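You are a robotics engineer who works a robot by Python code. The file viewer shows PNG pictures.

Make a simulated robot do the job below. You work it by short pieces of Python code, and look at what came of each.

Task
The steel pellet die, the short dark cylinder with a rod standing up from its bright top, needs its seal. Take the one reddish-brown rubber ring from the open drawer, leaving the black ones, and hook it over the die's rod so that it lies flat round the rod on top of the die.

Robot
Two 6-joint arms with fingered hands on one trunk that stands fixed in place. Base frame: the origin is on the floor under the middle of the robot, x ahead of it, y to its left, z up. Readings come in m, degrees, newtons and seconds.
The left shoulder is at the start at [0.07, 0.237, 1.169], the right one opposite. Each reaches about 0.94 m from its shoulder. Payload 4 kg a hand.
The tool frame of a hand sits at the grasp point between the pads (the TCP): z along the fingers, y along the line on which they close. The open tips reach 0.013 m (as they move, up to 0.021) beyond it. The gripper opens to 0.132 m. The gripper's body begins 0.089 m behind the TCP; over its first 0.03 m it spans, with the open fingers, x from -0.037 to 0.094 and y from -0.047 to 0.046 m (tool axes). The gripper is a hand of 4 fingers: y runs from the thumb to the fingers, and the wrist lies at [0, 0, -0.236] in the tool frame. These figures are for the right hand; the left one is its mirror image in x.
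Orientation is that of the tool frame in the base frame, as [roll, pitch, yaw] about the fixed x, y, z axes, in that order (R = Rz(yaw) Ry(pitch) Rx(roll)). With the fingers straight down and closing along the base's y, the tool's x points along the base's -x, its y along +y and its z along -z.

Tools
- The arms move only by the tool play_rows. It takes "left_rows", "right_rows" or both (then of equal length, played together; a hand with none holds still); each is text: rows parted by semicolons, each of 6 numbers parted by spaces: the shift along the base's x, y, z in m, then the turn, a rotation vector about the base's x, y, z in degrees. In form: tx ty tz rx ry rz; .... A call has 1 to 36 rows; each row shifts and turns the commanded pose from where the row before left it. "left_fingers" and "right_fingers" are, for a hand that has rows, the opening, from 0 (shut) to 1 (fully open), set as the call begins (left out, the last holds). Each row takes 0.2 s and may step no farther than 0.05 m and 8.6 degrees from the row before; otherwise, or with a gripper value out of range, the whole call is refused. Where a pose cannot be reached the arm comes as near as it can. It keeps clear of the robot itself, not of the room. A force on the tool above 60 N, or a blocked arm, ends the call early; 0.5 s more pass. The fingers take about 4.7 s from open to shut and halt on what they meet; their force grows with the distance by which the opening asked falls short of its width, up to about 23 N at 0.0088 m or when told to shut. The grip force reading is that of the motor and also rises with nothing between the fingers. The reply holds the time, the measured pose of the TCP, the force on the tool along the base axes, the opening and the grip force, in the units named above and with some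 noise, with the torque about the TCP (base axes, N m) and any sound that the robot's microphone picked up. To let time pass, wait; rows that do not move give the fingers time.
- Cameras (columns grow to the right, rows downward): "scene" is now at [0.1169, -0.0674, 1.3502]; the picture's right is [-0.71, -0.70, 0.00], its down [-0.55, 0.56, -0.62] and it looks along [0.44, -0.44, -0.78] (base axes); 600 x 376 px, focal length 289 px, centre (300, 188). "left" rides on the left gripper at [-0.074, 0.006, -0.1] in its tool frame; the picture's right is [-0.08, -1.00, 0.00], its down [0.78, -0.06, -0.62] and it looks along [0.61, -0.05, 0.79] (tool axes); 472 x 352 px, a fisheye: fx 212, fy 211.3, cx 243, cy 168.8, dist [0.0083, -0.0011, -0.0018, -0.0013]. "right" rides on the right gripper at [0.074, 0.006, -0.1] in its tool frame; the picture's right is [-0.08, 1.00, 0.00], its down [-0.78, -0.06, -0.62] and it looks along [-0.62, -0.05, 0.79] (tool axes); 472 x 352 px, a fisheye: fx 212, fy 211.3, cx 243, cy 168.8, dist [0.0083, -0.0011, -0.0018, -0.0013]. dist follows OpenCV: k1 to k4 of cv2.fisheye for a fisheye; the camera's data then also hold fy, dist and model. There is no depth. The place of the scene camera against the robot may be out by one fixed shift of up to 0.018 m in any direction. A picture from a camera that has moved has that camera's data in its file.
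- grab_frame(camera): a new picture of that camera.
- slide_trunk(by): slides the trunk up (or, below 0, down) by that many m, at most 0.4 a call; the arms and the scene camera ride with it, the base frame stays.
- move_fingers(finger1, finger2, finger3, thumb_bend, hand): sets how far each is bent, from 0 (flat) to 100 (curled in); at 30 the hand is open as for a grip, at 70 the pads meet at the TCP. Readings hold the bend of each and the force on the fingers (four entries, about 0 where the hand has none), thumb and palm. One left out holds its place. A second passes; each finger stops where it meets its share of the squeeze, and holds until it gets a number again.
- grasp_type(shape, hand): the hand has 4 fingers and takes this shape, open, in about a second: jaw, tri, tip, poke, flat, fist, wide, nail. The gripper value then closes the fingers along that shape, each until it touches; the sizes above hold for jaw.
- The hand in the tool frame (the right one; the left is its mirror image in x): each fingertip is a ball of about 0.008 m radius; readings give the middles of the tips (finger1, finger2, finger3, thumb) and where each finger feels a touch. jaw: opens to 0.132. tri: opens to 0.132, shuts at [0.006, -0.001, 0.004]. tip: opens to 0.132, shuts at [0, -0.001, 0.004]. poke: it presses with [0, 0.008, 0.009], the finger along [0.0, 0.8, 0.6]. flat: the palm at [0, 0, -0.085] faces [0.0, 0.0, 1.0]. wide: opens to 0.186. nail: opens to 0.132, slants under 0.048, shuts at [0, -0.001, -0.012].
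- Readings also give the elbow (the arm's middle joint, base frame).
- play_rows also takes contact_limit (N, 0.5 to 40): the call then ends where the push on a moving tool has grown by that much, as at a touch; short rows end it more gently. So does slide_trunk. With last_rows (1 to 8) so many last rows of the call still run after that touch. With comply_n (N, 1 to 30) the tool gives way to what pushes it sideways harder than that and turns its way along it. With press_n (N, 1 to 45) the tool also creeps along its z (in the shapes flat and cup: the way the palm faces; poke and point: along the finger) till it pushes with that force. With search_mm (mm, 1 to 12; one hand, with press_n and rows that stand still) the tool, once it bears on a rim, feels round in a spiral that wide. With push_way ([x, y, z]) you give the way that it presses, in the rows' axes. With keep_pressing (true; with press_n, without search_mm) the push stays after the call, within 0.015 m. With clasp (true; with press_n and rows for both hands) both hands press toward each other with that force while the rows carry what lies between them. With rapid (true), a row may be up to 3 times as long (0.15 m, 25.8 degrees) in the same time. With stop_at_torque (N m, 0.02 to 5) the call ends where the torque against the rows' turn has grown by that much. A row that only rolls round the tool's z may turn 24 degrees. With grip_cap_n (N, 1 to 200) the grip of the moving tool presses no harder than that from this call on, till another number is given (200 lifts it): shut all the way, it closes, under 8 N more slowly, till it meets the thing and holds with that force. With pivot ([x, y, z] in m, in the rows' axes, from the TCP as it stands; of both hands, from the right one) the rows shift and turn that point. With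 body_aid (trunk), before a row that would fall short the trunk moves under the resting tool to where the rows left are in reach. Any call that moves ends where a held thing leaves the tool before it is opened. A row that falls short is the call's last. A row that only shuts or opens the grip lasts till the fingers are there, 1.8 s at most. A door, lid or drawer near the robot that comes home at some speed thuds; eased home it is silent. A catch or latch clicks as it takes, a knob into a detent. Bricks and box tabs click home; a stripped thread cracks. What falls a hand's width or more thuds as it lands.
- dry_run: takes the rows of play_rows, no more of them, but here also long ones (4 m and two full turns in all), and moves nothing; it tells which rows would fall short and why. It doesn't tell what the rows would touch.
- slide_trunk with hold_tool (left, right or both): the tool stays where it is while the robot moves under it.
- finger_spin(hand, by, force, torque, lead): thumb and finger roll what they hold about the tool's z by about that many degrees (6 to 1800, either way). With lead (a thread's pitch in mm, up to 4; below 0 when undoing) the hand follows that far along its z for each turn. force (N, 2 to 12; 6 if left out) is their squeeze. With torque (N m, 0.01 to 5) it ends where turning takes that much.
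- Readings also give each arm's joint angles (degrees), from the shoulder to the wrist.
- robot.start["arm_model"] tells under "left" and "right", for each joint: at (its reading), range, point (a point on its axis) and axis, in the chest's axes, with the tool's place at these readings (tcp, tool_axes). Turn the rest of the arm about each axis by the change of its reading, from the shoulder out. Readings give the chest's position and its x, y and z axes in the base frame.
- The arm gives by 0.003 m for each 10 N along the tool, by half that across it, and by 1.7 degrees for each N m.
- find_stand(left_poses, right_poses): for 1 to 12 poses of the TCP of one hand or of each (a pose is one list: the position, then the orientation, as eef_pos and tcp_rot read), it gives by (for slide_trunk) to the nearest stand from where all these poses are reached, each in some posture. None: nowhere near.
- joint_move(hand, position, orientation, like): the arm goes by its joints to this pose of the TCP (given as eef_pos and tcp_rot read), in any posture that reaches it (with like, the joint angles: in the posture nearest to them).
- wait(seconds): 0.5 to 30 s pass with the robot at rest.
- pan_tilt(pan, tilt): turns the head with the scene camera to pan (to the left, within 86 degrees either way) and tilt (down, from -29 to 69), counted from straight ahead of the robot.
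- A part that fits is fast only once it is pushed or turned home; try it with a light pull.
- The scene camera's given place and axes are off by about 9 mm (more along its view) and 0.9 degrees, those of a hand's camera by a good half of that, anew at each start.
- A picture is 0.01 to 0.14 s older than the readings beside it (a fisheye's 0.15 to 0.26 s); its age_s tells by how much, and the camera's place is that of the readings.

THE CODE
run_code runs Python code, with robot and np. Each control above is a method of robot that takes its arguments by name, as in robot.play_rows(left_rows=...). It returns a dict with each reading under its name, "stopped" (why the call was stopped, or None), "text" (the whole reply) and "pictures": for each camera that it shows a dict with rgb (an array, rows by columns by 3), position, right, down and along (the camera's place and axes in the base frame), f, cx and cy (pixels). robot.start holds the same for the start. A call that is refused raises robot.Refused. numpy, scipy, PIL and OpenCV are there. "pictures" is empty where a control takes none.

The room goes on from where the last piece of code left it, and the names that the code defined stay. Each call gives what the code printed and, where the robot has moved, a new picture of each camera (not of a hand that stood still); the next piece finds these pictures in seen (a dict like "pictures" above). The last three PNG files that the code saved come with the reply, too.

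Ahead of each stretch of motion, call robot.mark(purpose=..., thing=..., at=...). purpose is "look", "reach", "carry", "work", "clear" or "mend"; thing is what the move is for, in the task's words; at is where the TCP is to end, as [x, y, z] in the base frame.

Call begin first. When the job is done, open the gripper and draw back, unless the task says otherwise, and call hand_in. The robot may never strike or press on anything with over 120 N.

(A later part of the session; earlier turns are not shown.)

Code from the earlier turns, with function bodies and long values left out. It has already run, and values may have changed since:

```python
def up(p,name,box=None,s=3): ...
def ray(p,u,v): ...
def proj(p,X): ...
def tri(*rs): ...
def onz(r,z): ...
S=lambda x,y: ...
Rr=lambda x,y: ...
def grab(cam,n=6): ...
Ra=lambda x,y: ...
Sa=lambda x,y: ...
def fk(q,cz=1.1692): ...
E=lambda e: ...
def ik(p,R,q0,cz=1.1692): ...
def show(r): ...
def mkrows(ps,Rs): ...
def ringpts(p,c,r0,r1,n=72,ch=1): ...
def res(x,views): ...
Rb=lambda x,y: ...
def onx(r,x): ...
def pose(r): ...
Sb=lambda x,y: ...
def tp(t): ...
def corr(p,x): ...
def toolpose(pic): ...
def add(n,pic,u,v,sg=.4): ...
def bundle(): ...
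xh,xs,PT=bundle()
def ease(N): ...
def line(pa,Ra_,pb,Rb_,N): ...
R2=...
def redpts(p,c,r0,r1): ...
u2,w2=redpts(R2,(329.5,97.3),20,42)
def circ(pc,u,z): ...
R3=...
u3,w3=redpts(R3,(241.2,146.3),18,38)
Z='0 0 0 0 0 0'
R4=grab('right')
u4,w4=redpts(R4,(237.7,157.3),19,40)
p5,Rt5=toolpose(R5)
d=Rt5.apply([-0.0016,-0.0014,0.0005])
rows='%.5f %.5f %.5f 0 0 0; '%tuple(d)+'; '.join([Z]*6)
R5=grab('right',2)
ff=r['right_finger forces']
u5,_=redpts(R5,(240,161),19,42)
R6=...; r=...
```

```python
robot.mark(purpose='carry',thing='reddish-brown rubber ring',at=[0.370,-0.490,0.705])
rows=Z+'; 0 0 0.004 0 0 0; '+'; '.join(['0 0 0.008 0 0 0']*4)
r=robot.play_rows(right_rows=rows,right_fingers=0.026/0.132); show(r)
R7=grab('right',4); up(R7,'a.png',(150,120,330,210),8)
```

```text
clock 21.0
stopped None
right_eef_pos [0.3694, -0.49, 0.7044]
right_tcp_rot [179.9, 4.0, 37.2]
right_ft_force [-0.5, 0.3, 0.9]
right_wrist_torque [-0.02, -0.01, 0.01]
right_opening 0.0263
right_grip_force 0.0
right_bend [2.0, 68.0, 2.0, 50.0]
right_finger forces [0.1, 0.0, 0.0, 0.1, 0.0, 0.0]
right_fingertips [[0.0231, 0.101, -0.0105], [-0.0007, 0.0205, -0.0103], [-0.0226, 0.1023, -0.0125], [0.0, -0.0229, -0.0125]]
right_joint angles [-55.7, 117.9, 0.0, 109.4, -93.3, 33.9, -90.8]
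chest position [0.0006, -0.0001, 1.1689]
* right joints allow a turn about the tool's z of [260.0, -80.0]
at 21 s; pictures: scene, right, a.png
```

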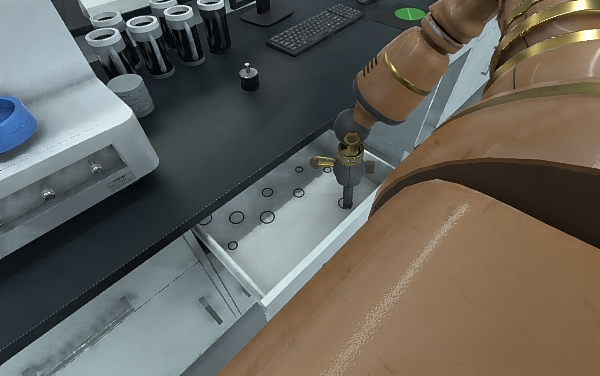

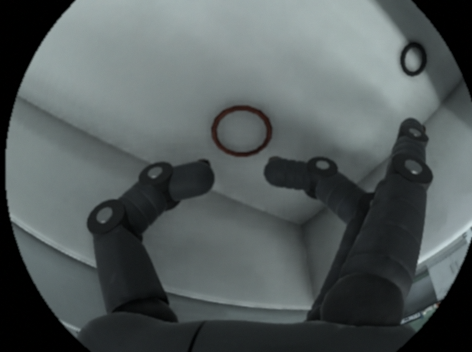

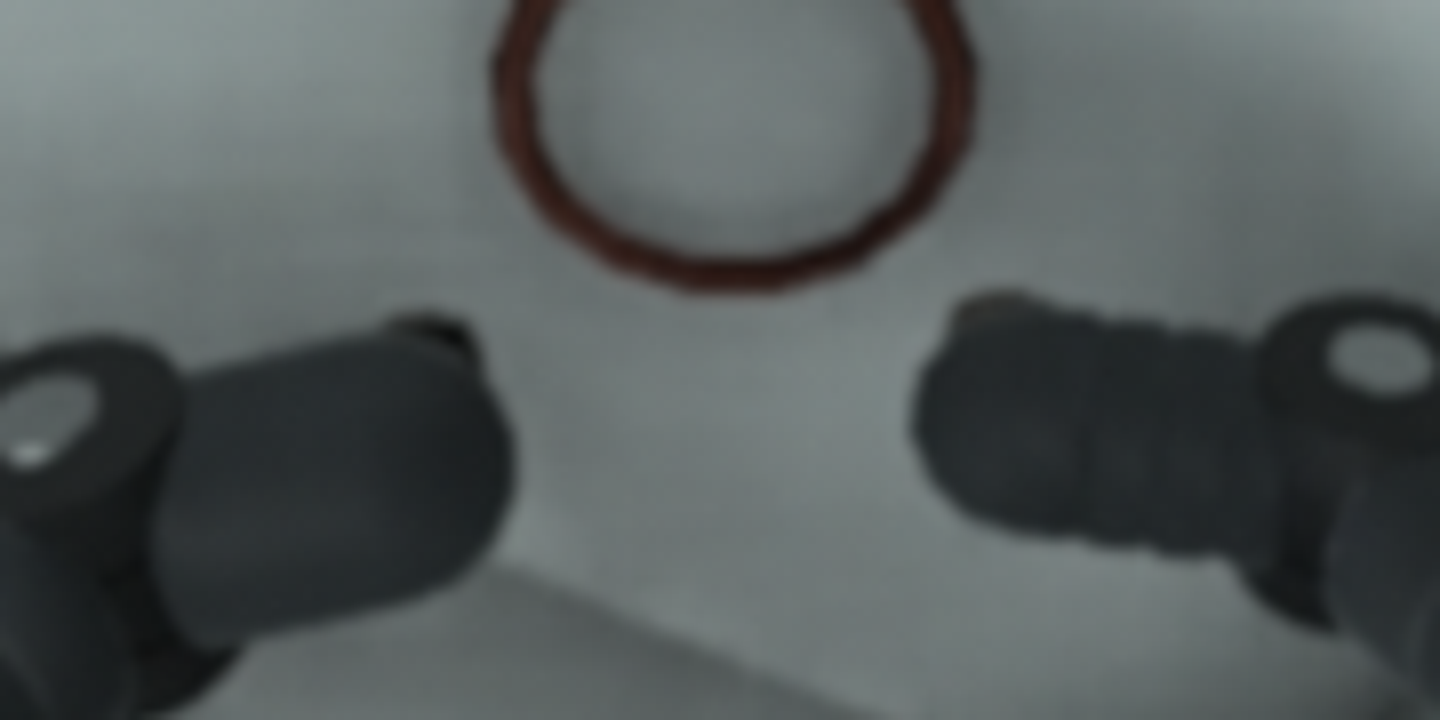

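```python
u7,w7=redpts(R7,(241.3,130.3),17,36)
p7,Rt7=toolpose(R7); print(p7,Rt7.as_euler('xyz',degrees=True))
for nm,x in (('raw',np.zeros(6)),('corr',xh)):
  for z in (0.672,0.674):
    print(nm,z,*[circ(corr(pc,x),u,z)[:3] for pc,u in ((R2,u2),(R3,u3),(R4,u4),(R5,u5),(R7,u7))])
p5,Rt5=toolpose(R5)
for z in (0.672,0.6735):
    c=circ(corr(R5,xh),u5,z); print(Rt5.inv().apply(np.array([c[0],c[1],z])-p5))
print(w7.mean()/212*np.linalg.norm(R7['position']-[0.369,-0.49,0.674]), w4.mean()/212*np.linalg.norm(R4['position']-[0.369,-0.49,0.674]))
q=dict(R7); q['rgb']=np.clip((R7['rgb']/110)**0.7*255,0,255); up(q,'a.png',(160,145,320,210),10)
```

```text
[ 0.368  -0.4896  0.7049] [179.809    3.8292  37.0112]
raw 0.672 [ 0.3695 -0.4899  0.0196] [ 0.3683 -0.4895  0.0194] [ 0.3666 -0.4881  0.0195] [ 0.3669 -0.4876  0.0196] [ 0.3677 -0.4884  0.0196]
raw 0.674 [ 0.3706 -0.4887  0.0192] [ 0.3697 -0.4886  0.019 ] [ 0.368  -0.4873  0.0191] [ 0.3684 -0.4867  0.0191] [ 0.3688 -0.4877  0.0193]
corr 0.672 [ 0.3671 -0.4913  0.0193] [ 0.3676 -0.4924  0.0191] [ 0.3661 -0.491   0.0192] [ 0.3665 -0.4904  0.0192] [ 0.3669 -0.4913  0.0194]
corr 0.674 [ 0.3682 -0.4902  0.0189] [ 0.369  -0.4915  0.0187] [ 0.3676 -0.4901  0.0188] [ 0.368  -0.4894  0.0188] [ 0.368  -0.4906  0.0191]
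[-0.0018 -0.0003 -0.0031]
[-0.0006 -0.0002 -0.0047]
0.0036730213990211593 0.0035400309751800725
at 21 s; pictures: a.png
```

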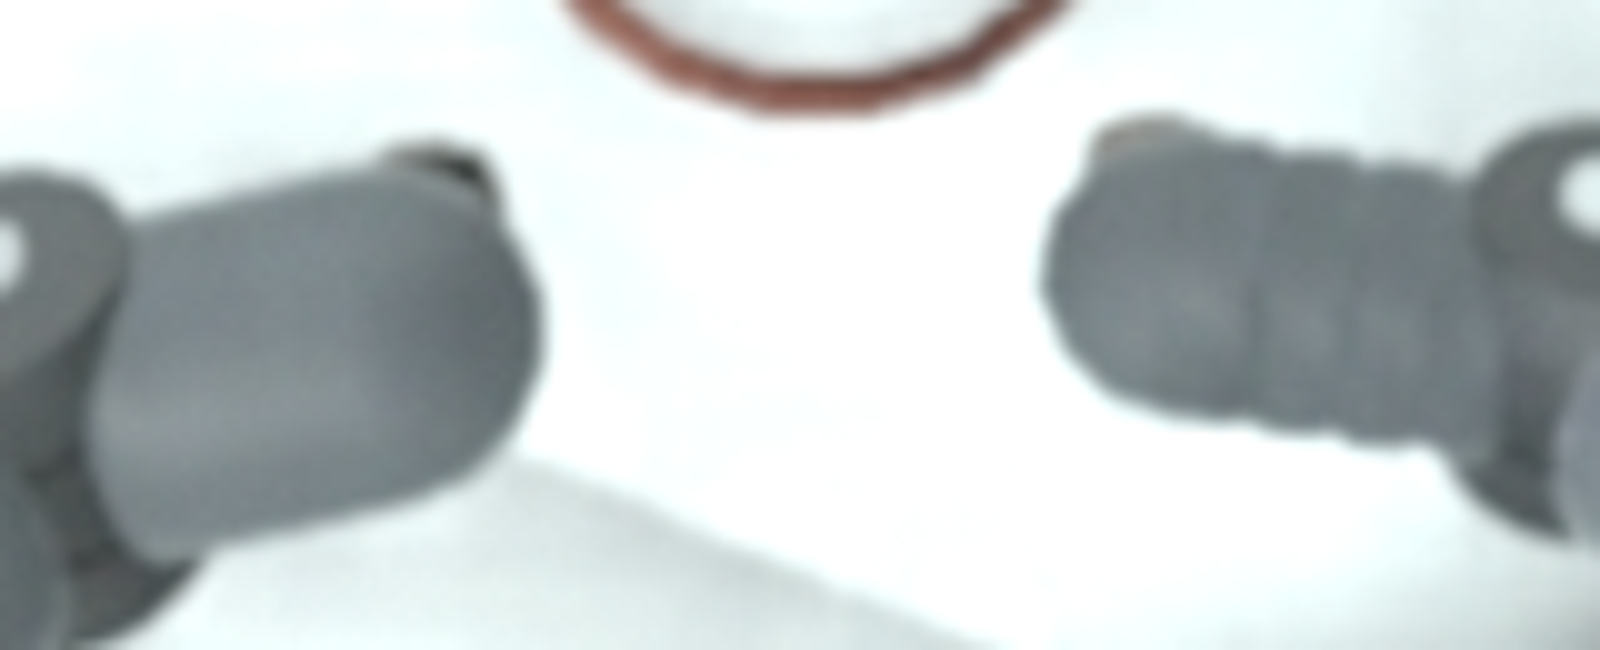

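```python
cp,cR=np.array([0.3684,-0.4898,0.7047]),E([180,4,37])
tp_,tR=np.array([0.3672,-0.4915,0.6712]),E([179.8,0.5,37])
robot.mark(purpose='mend',thing='reddish-brown rubber ring',at=[0.367,-0.4915,0.668])
r=robot.play_rows(right_rows=mkrows(*line(cp,cR,tp_,tR,6)),right_fingers=0.046/0.132)
r=robot.play_rows(right_rows='; '.join([Z]*6),press_n=4); show(r); cR=tR
R8=grab('right',2); up(R8,'a.png',(150,120,330,210),8); p8,Rt8=toolpose(R8); print(p8)
u8,_=redpts(R8,(240,161),19,42); print(u8.mean(0))
```

```text
clock 24.1
stopped None
right_eef_pos [0.3665, -0.4908, 0.6698]
right_tcp_rot [179.4, 0.5, 37.1]
right_ft_force [-0.7, -0.3, 3.9]
right_wrist_torque [0.01, 0.01, 0.01]
right_opening 0.0438
right_grip_force 0.0
right_bend [1.0, 60.0, 1.0, 42.0]
right_finger forces [0.1, 2.6, 0.0, 0.0, 1.6, 0.1]
right_fingertips [[0.0229, 0.102, -0.0124], [0.0003, 0.0311, -0.0107], [-0.0232, 0.1029, -0.0119], [-0.0003, -0.0325, -0.013]]
right_joint angles [-63.7, 120.8, 0.0, 106.2, -96.0, 23.0, -87.1]
chest position [0.0003, 0.0003, 1.1689]
* left_mean force [0.17, -0.24, 0.0]
* right_mean force [-0.59, -0.47, 2.25]
* right_touch [None, [0.0024, 0.0275, -0.0018], None, [0.0034, -0.0302, -0.0035]]
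* right joints allow a turn about the tool's z of [260.0, -80.0]
[ 0.3658 -0.4919  0.6695]
[240.3164 159.9294]
at 24 s; pictures: scene, right, a.png
```

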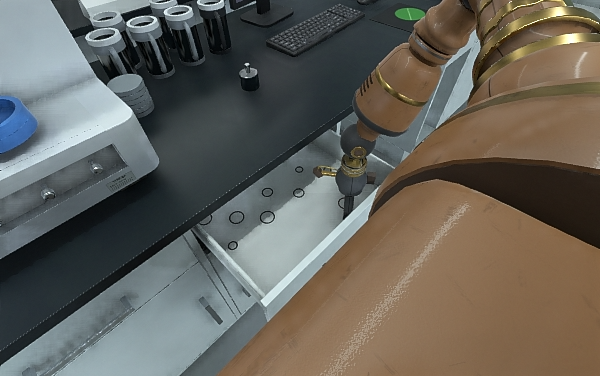

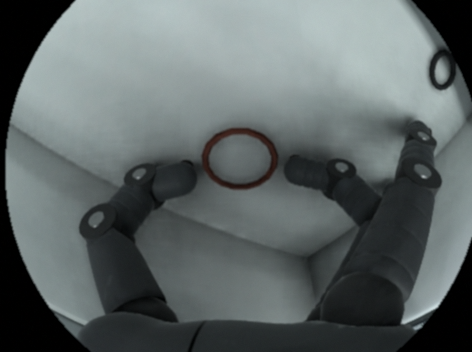

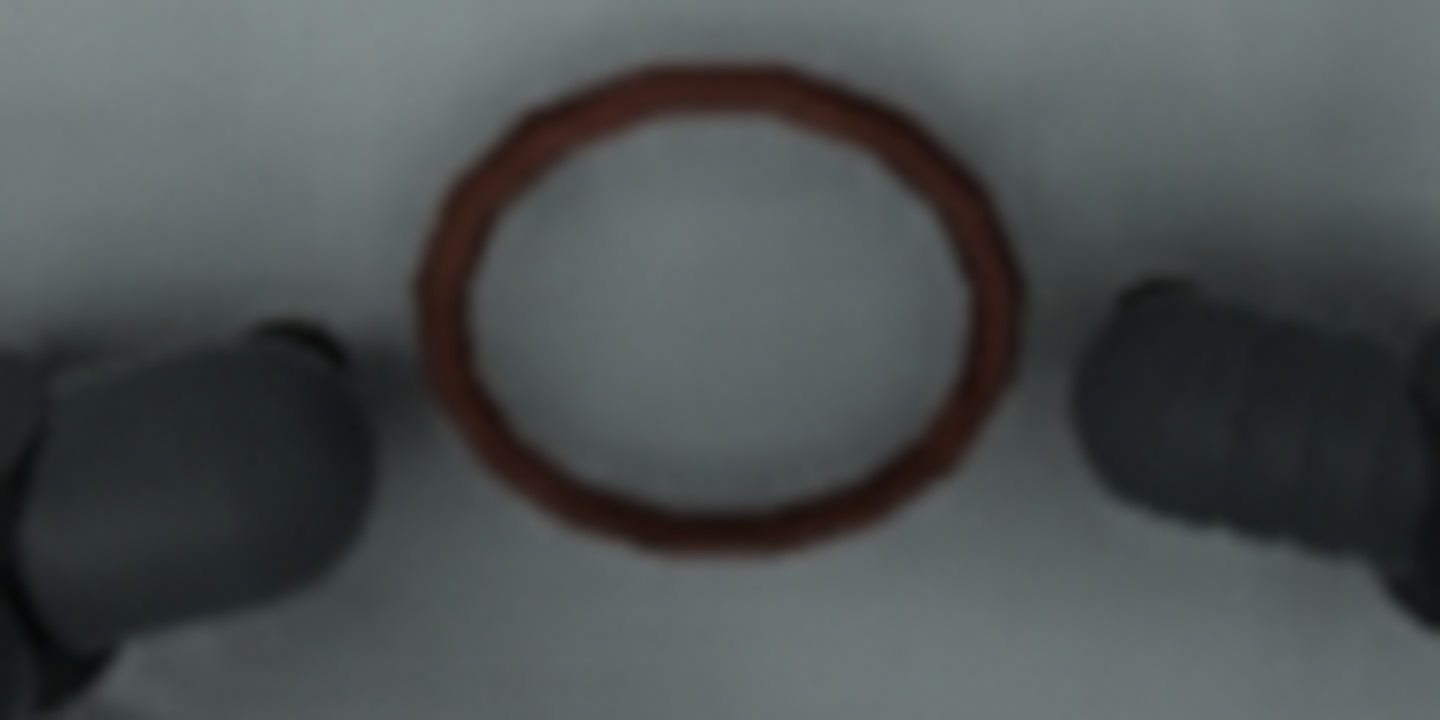

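```python
c=circ(corr(R8,xh),u8,p8[2]+0.0042); print(c,Rt8.inv().apply(np.array([c[0],c[1],p8[2]+0.0042])-p8))
robot.mark(purpose='reach',thing='reddish-brown rubber ring',at=[0.367,-0.4915,0.669])
d=Rt8.apply([0.0008,0,0])
r=robot.play_rows(right_rows='%.5f %.5f 0 0 0 0; '%(d[0],d[1])+'; '.join([Z]*6),press_n=4,right_fingers=0.028/0.132); show(r)
R9=grab('right',3); up(R9,'a.png',(150,120,330,210),8)
```

```text
[ 0.3681 -0.4904  0.019   0.0001] [ 0.0026  0.0002 -0.0042]
clock 26.6
stopped None
right_eef_pos [0.3693, -0.4911, 0.6696]
right_tcp_rot [178.9, 0.5, 37.1]
right_ft_force [1.1, -1.0, 4.6]
right_wrist_torque [-0.18, -0.12, 0.02]
right_opening 0.0239
right_grip_force 0.6
right_bend [8.0, 69.0, 7.0, 51.0]
right_finger forces [0.5, 2.8, 1.5, 0.0, 0.5, 0.0]
right_fingertips [[0.0226, 0.0967, -0.008], [0.0, 0.0188, -0.0118], [-0.0233, 0.095, -0.0079], [0.0003, -0.0215, -0.0128]]
right_joint angles [-63.7, 121.1, 0.0, 106.4, -97.7, 23.0, -85.2]
chest position [0.0004, 0.0003, 1.1689]
* left_mean force [0.05, 0.18, 0.08]
* right_mean force [0.41, -0.94, 5.1]
* right_touch [[0.0232, 0.0959, 0.0009], [0.0003, 0.0162, -0.0049], [-0.0239, 0.0954, 0.0002], [0.0004, -0.0162, -0.0063]]
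* right joints allow a turn about the tool's z of [260.0, -80.0]
at 27 s; pictures: scene, right, a.png
```

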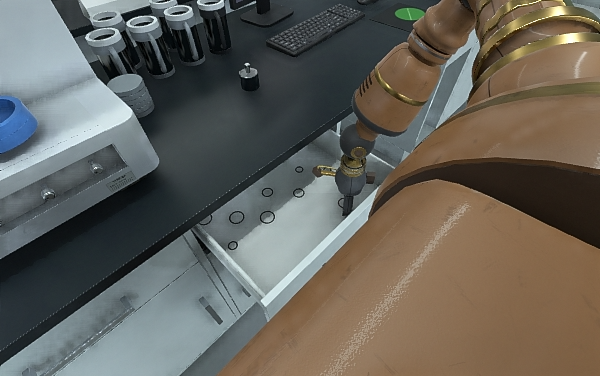

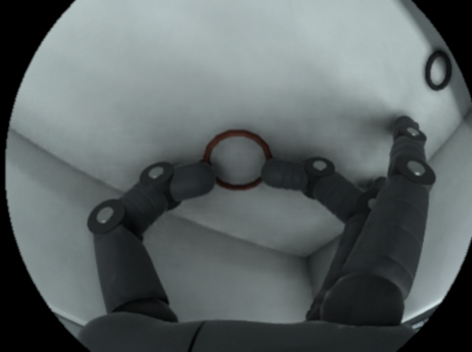

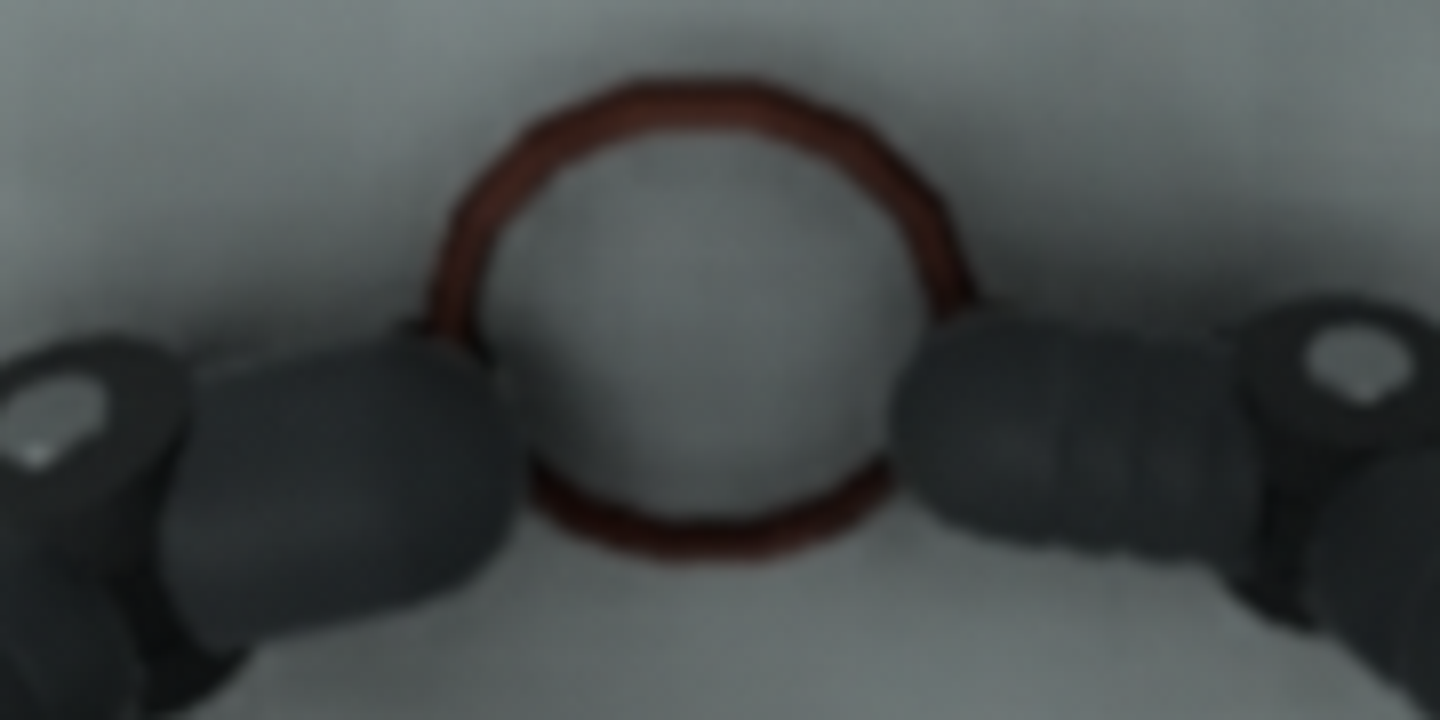

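```python
R9=grab('right',10)
def enh(pc,name,box=(185,125,290,200),s=13,m=100):
    q=dict(pc); q['rgb']=np.clip((np.asarray(pc['rgb'],float)/m)**0.7*255,0,255); up(q,name,box,s)
enh(R9,'a.png'); enh(R6,'b.png')
print(toolpose(R9)[0],toolpose(R9)[1].as_euler('xyz',degrees=True),toolpose(R6)[0],toolpose(R6)[1].as_euler('xyz',degrees=True))
```

```text
[ 0.3687 -0.4919  0.6682] [178.8369   0.488   36.9182] [ 0.3697 -0.4911  0.6709] [179.1265   3.9391  36.4965]
at 27 s; pictures: a.png, b.png
```

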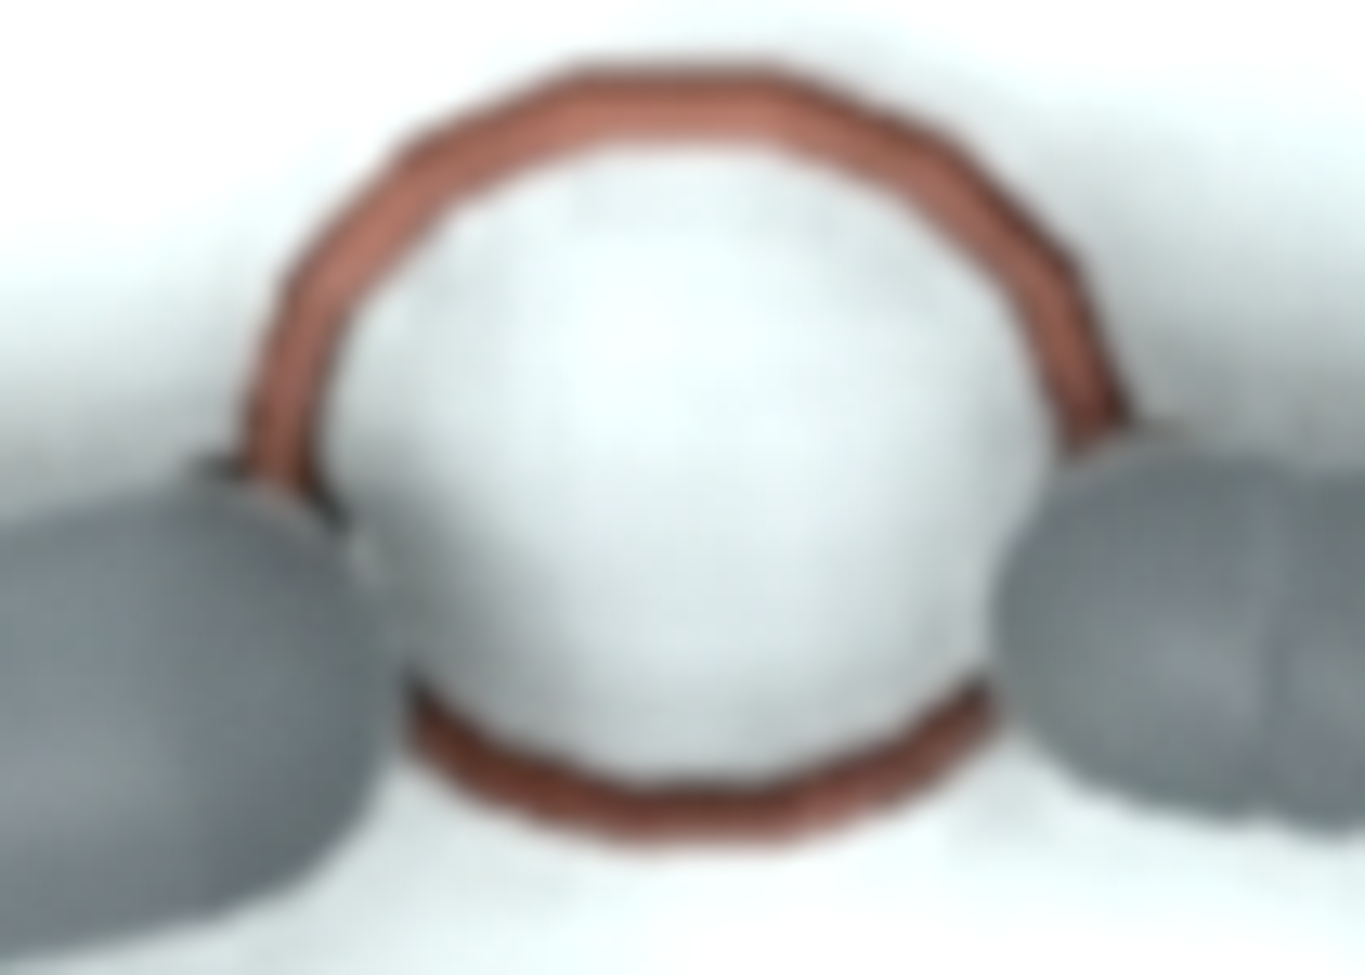

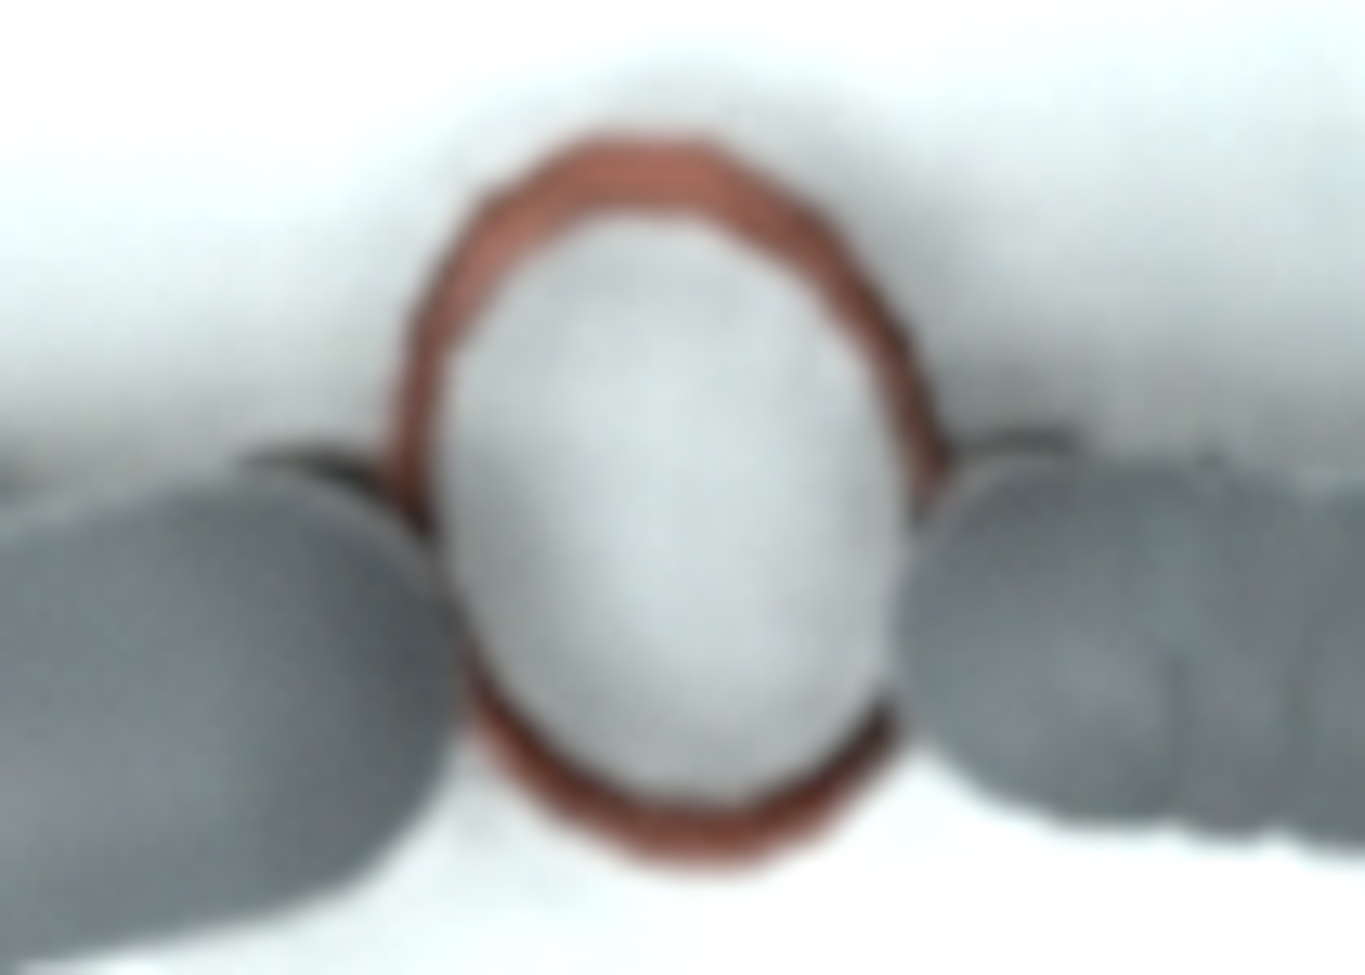

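```python
robot.mark(purpose='carry',thing='reddish-brown rubber ring',at=[0.368,-0.492,0.69])
rows=Z+'; '+Z+'; 0 0 0.002 0 0 0; 0 0 0.004 0 0 0; '+'; '.join(['0 0 0.008 0 0 0']*2)
r=robot.play_rows(right_rows=rows,right_fingers=0.023/0.132); show(r)
R10=grab('right',4); enh(R10,'a.png')
```

```text
clock 28.4
stopped stopped in row 6 (right hand): the held thing left the tool; the commanded pose is now the measured one
right_eef_pos [0.3683, -0.4901, 0.6913]
right_tcp_rot [179.8, 0.6, 37.1]
right_ft_force [-0.4, 0.0, 0.2]
right_wrist_torque [-0.01, 0.01, -0.01]
right_opening 0.0217
right_grip_force 0.1
right_bend [5.0, 69.0, 1.0, 52.0]
right_finger forces [0.0, 0.1, 0.1, 0.0, 0.0, 0.0]
right_fingertips [[0.023, 0.098, -0.0081], [0.0, 0.0188, -0.0118], [-0.0232, 0.1025, -0.0117], [0.0004, -0.0209, -0.0122]]
right_joint angles [-57.3, 115.6, 0.0, 108.6, -95.9, 29.8, -90.8]
chest position [0.001, -0.0, 1.1689]
* right joints allow a turn about the tool's z of [260.0, -80.0]
* stopped in row 6 (right hand) the held thing left the tool; the commanded pose is now the measured one
at 28 s; pictures: scene, right, a.png
```

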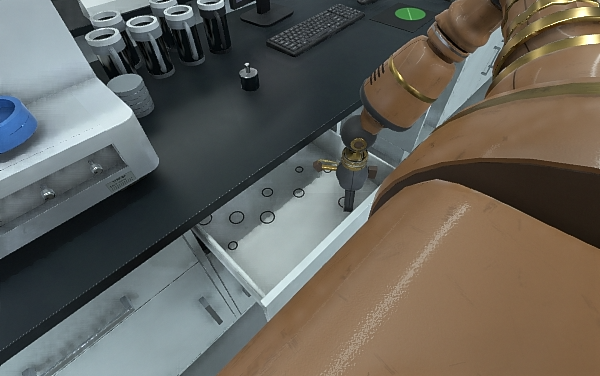

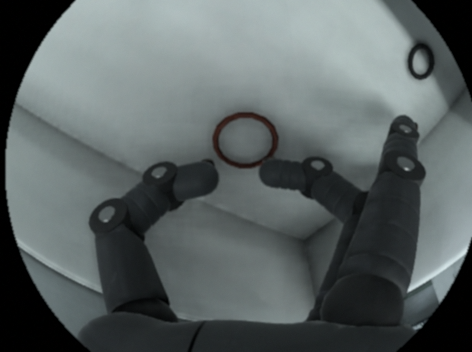

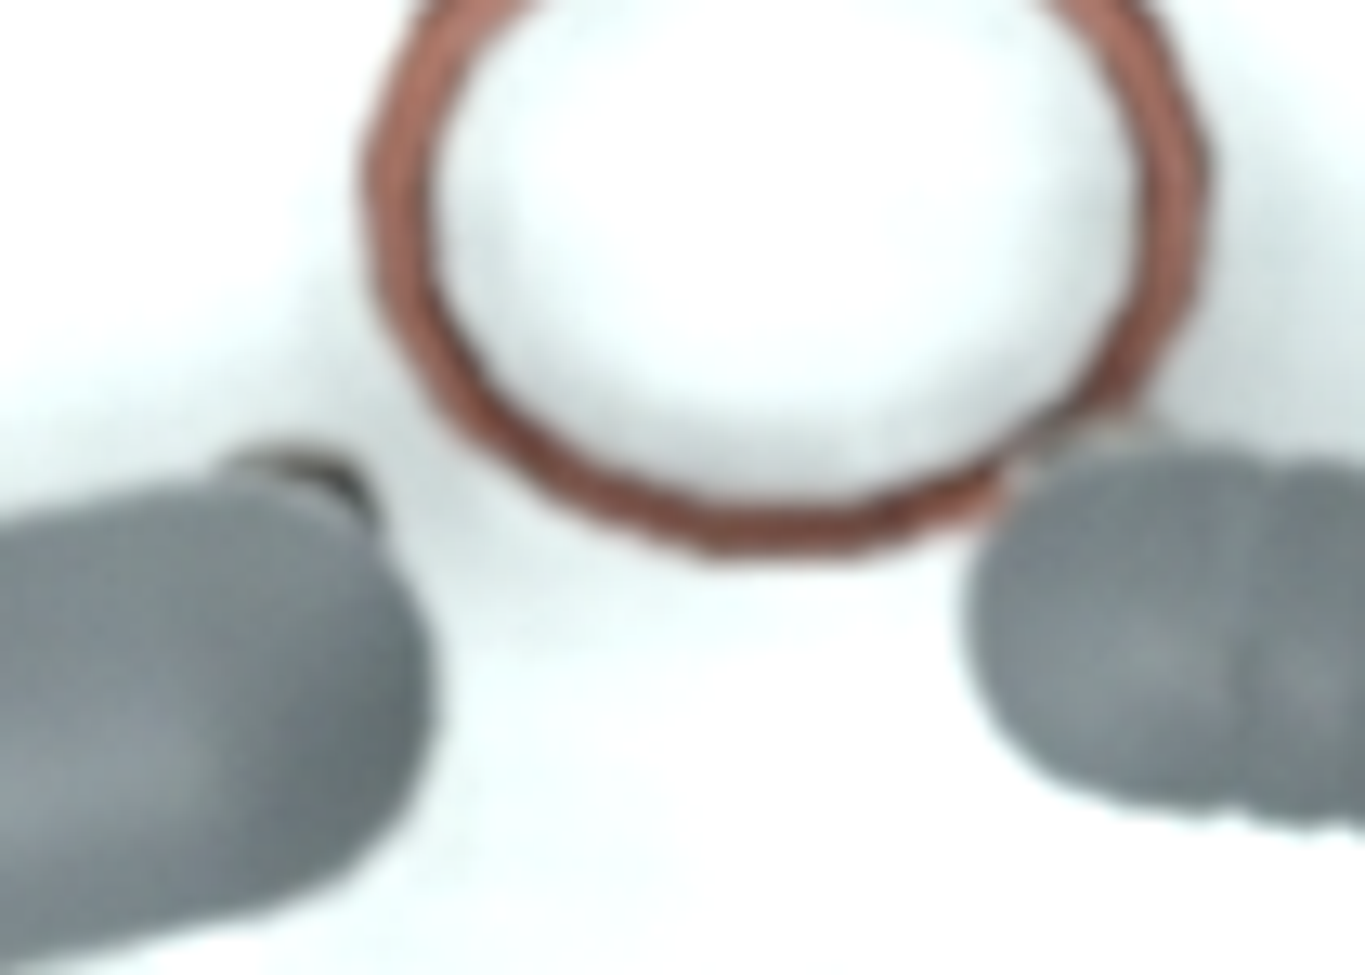

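```python
u10,_=redpts(R10,(245.3,139.3),18,38); p10,Rt10=toolpose(R10)
c=circ(corr(R10,xh),u10,0.6728); print(c,p10)
cp,cR=(p10+np.array(r['right_eef_pos']))/2,E([179.8,0.6,37.05])
tR=E([180,4,37]); tp_=np.array([c[0],c[1],0.671])+E([180,0,37]).apply([0,0.0007,0])
robot.mark(purpose='mend',thing='reddish-brown rubber ring',at=[float(tp_[0]),float(tp_[1]),0.669])
r=robot.play_rows(right_rows=mkrows(*line(cp,cR,tp_,tR,6)),right_fingers=0.048/0.132)
r=robot.play_rows(right_rows='; '.join([Z]*5),press_n=3); show(r); cR=tR
R11=grab('right',2); up(R11,'a.png',(150,120,330,210),8); p11,Rt11=toolpose(R11); print(p11)
u11,_=redpts(R11,(240,161),19,42); print(u11.mean(0))
ff=r['right_finger forces']
if (ff[1]>0.3 or ff[4]>0.3) and abs(u11.mean(0)[1]-162)<2.6:
    r=robot.play_rows(right_rows='; '.join([Z]*3),press_n=3,right_fingers=0,grip_cap_n=5); show(r)
    R12=grab('right',4); enh(R12,'b.png'); print(toolpose(R12)[0])
```

```text
[ 0.3689 -0.4928  0.0191  0.0002] [ 0.3661 -0.4908  0.6911]
clock 31.4
stopped None
right_eef_pos [0.3714, -0.4932, 0.6685]
right_tcp_rot [179.8, 3.8, 37.1]
right_ft_force [0.0, -1.3, 3.8]
right_wrist_torque [-0.02, -0.04, -0.01]
right_opening 0.0487
right_grip_force 0.0
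right_bend [1.0, 59.0, 1.0, 42.0]
right_finger forces [0.1, 2.7, 0.0, 0.0, 1.3, 0.0]
right_fingertips [[0.0228, 0.1031, -0.013], [-0.0002, 0.0319, -0.0107], [-0.0232, 0.1025, -0.0117], [0.0008, -0.033, -0.0125]]
right_joint angles [-65.5, 125.3, 0.0, 104.6, -90.1, 23.7, -89.3]
chest position [0.0005, 0.0002, 1.1689]
* left_mean force [0.14, -0.08, 0.05]
* right_mean force [-0.54, -0.9, 2.47]
* right_touch [None, [0.0054, 0.0281, -0.0034], None, [0.0057, -0.027, -0.0026]]
* right joints allow a turn about the tool's z of [260.0, -80.0]
[ 0.3694 -0.4949  0.6697]
[239.6365 161.0994]
clock 33.3
stopped None
right_eef_pos [0.3718, -0.4951, 0.6685]
right_tcp_rot [179.3, 3.9, 37.2]
right_ft_force [0.5, -2.0, 5.0]
right_wrist_torque [-0.32, -0.27, -0.02]
right_opening 0.0228
right_grip_force 5.1
right_bend [5.0, 71.0, 8.0, 50.0]
right_finger forces [3.0, 1.1, 1.6, 0.0, 1.2, 0.0]
right_fingertips [[0.0229, 0.0989, -0.0096], [-0.0001, 0.0168, -0.012], [-0.0237, 0.095, -0.0061], [0.0003, -0.0227, -0.0132]]
right_joint angles [-65.4, 125.3, 0.0, 104.7, -91.4, 23.7, -87.9]
chest position [0.0005, 0.0003, 1.169]
* left_mean force [0.19, 0.0, 0.02]
* right_mean force [0.41, -0.94, 3.3]
* right_touch [[0.0226, 0.0992, -0.0022], [0.0009, 0.0093, -0.0099], [-0.0235, 0.0944, 0.0014], [-0.0005, -0.0151, -0.006]]
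* right joints allow a turn about the tool's z of [260.0, -80.0]
[ 0.3708 -0.4965  0.6693]
at 33 s; pictures: scene, right, a.png, b.png
```

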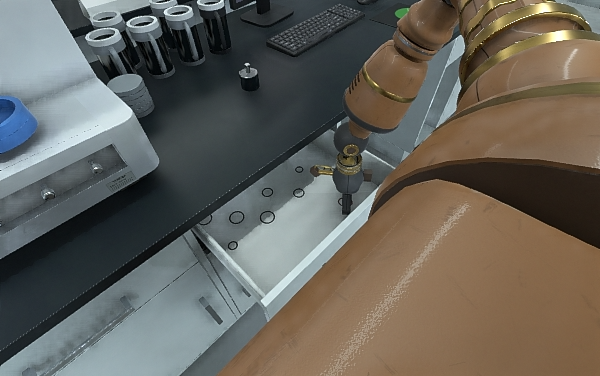

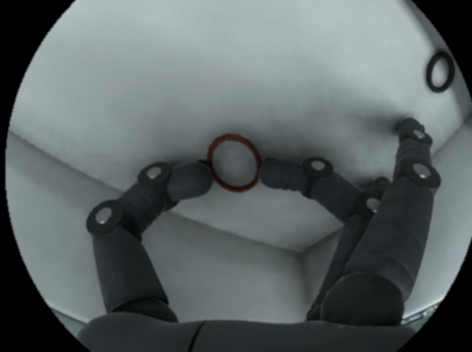

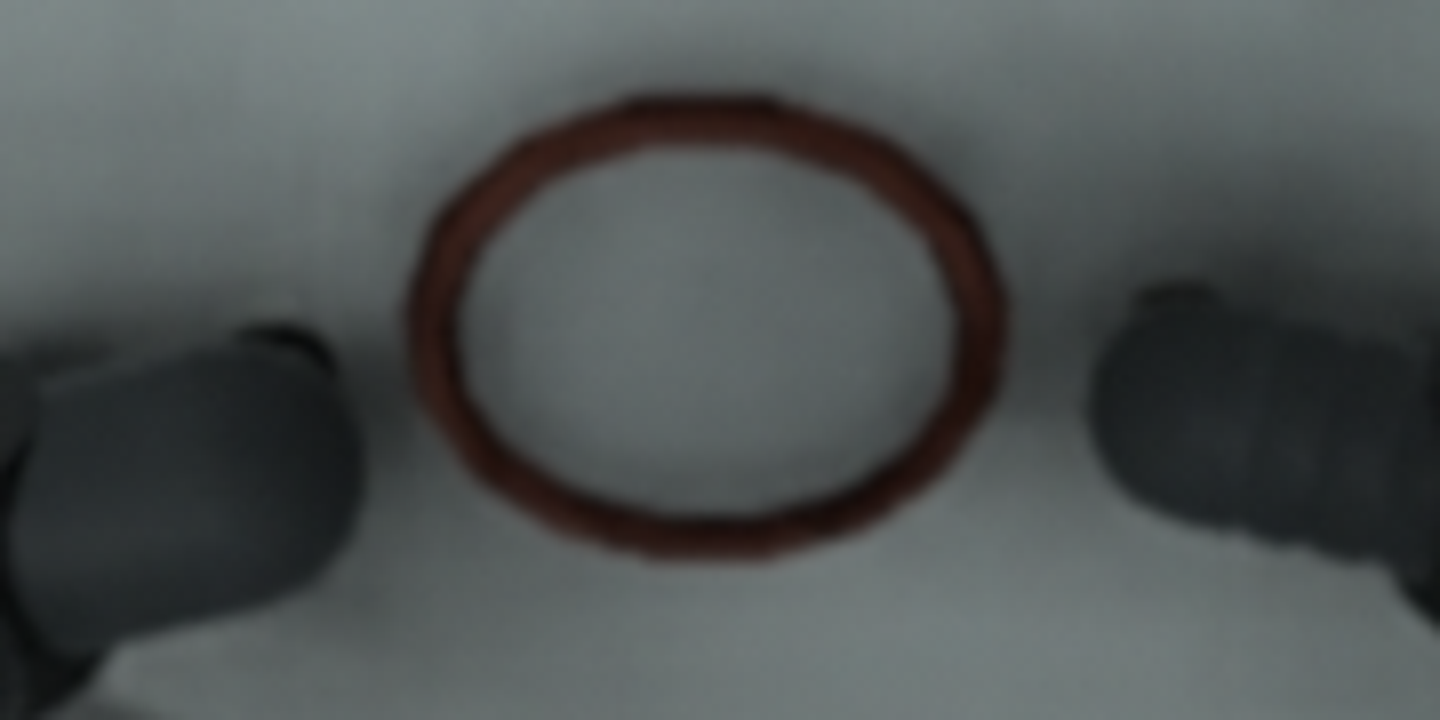

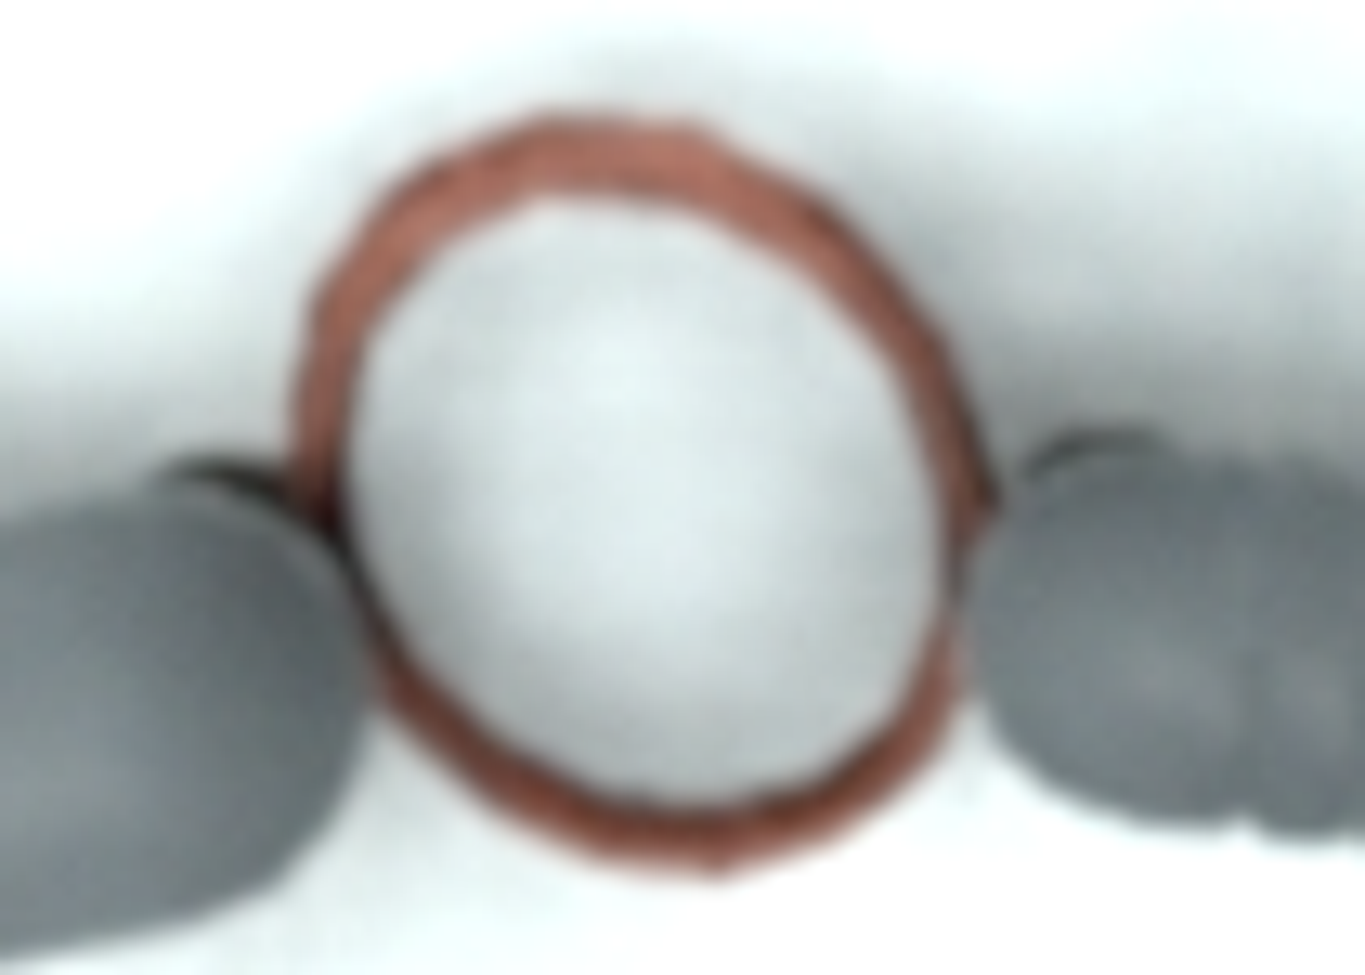

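```python
robot.mark(purpose='carry',thing='reddish-brown rubber ring',at=[0.371,-0.495,0.70])
rows='; '.join(['0 0 0.008 0 0 0']*4)
r=robot.play_rows(right_rows=rows,right_fingers=0.020/0.132); show(r)
R13=grab('right',4); enh(R13,'a.png')
```

```text
clock 34.6
stopped None
right_eef_pos [0.3701, -0.4945, 0.701]
right_tcp_rot [180.0, 4.0, 37.3]
right_ft_force [0.1, 0.0, 0.2]
right_wrist_torque [0.0, -0.02, 0.02]
right_opening 0.0169
right_grip_force 0.6
right_bend [5.0, 71.0, 7.0, 53.0]
right_finger forces [0.0, 1.0, 0.0, 0.1, 1.1, 0.0]
right_fingertips [[0.0228, 0.0975, -0.0086], [-0.0002, 0.0163, -0.0106], [-0.0232, 0.0967, -0.0072], [0.0002, -0.0203, -0.0133]]
right_joint angles [-57.0, 118.7, 0.0, 108.2, -91.8, 32.5, -92.0]
chest position [0.0005, -0.0, 1.1689]
* right_touch [None, [-0.0004, 0.0101, -0.0072], None, [0.0016, -0.0135, -0.0037]]
* right joints allow a turn about the tool's z of [260.0, -80.0]
at 35 s; pictures: scene, right, a.png
```

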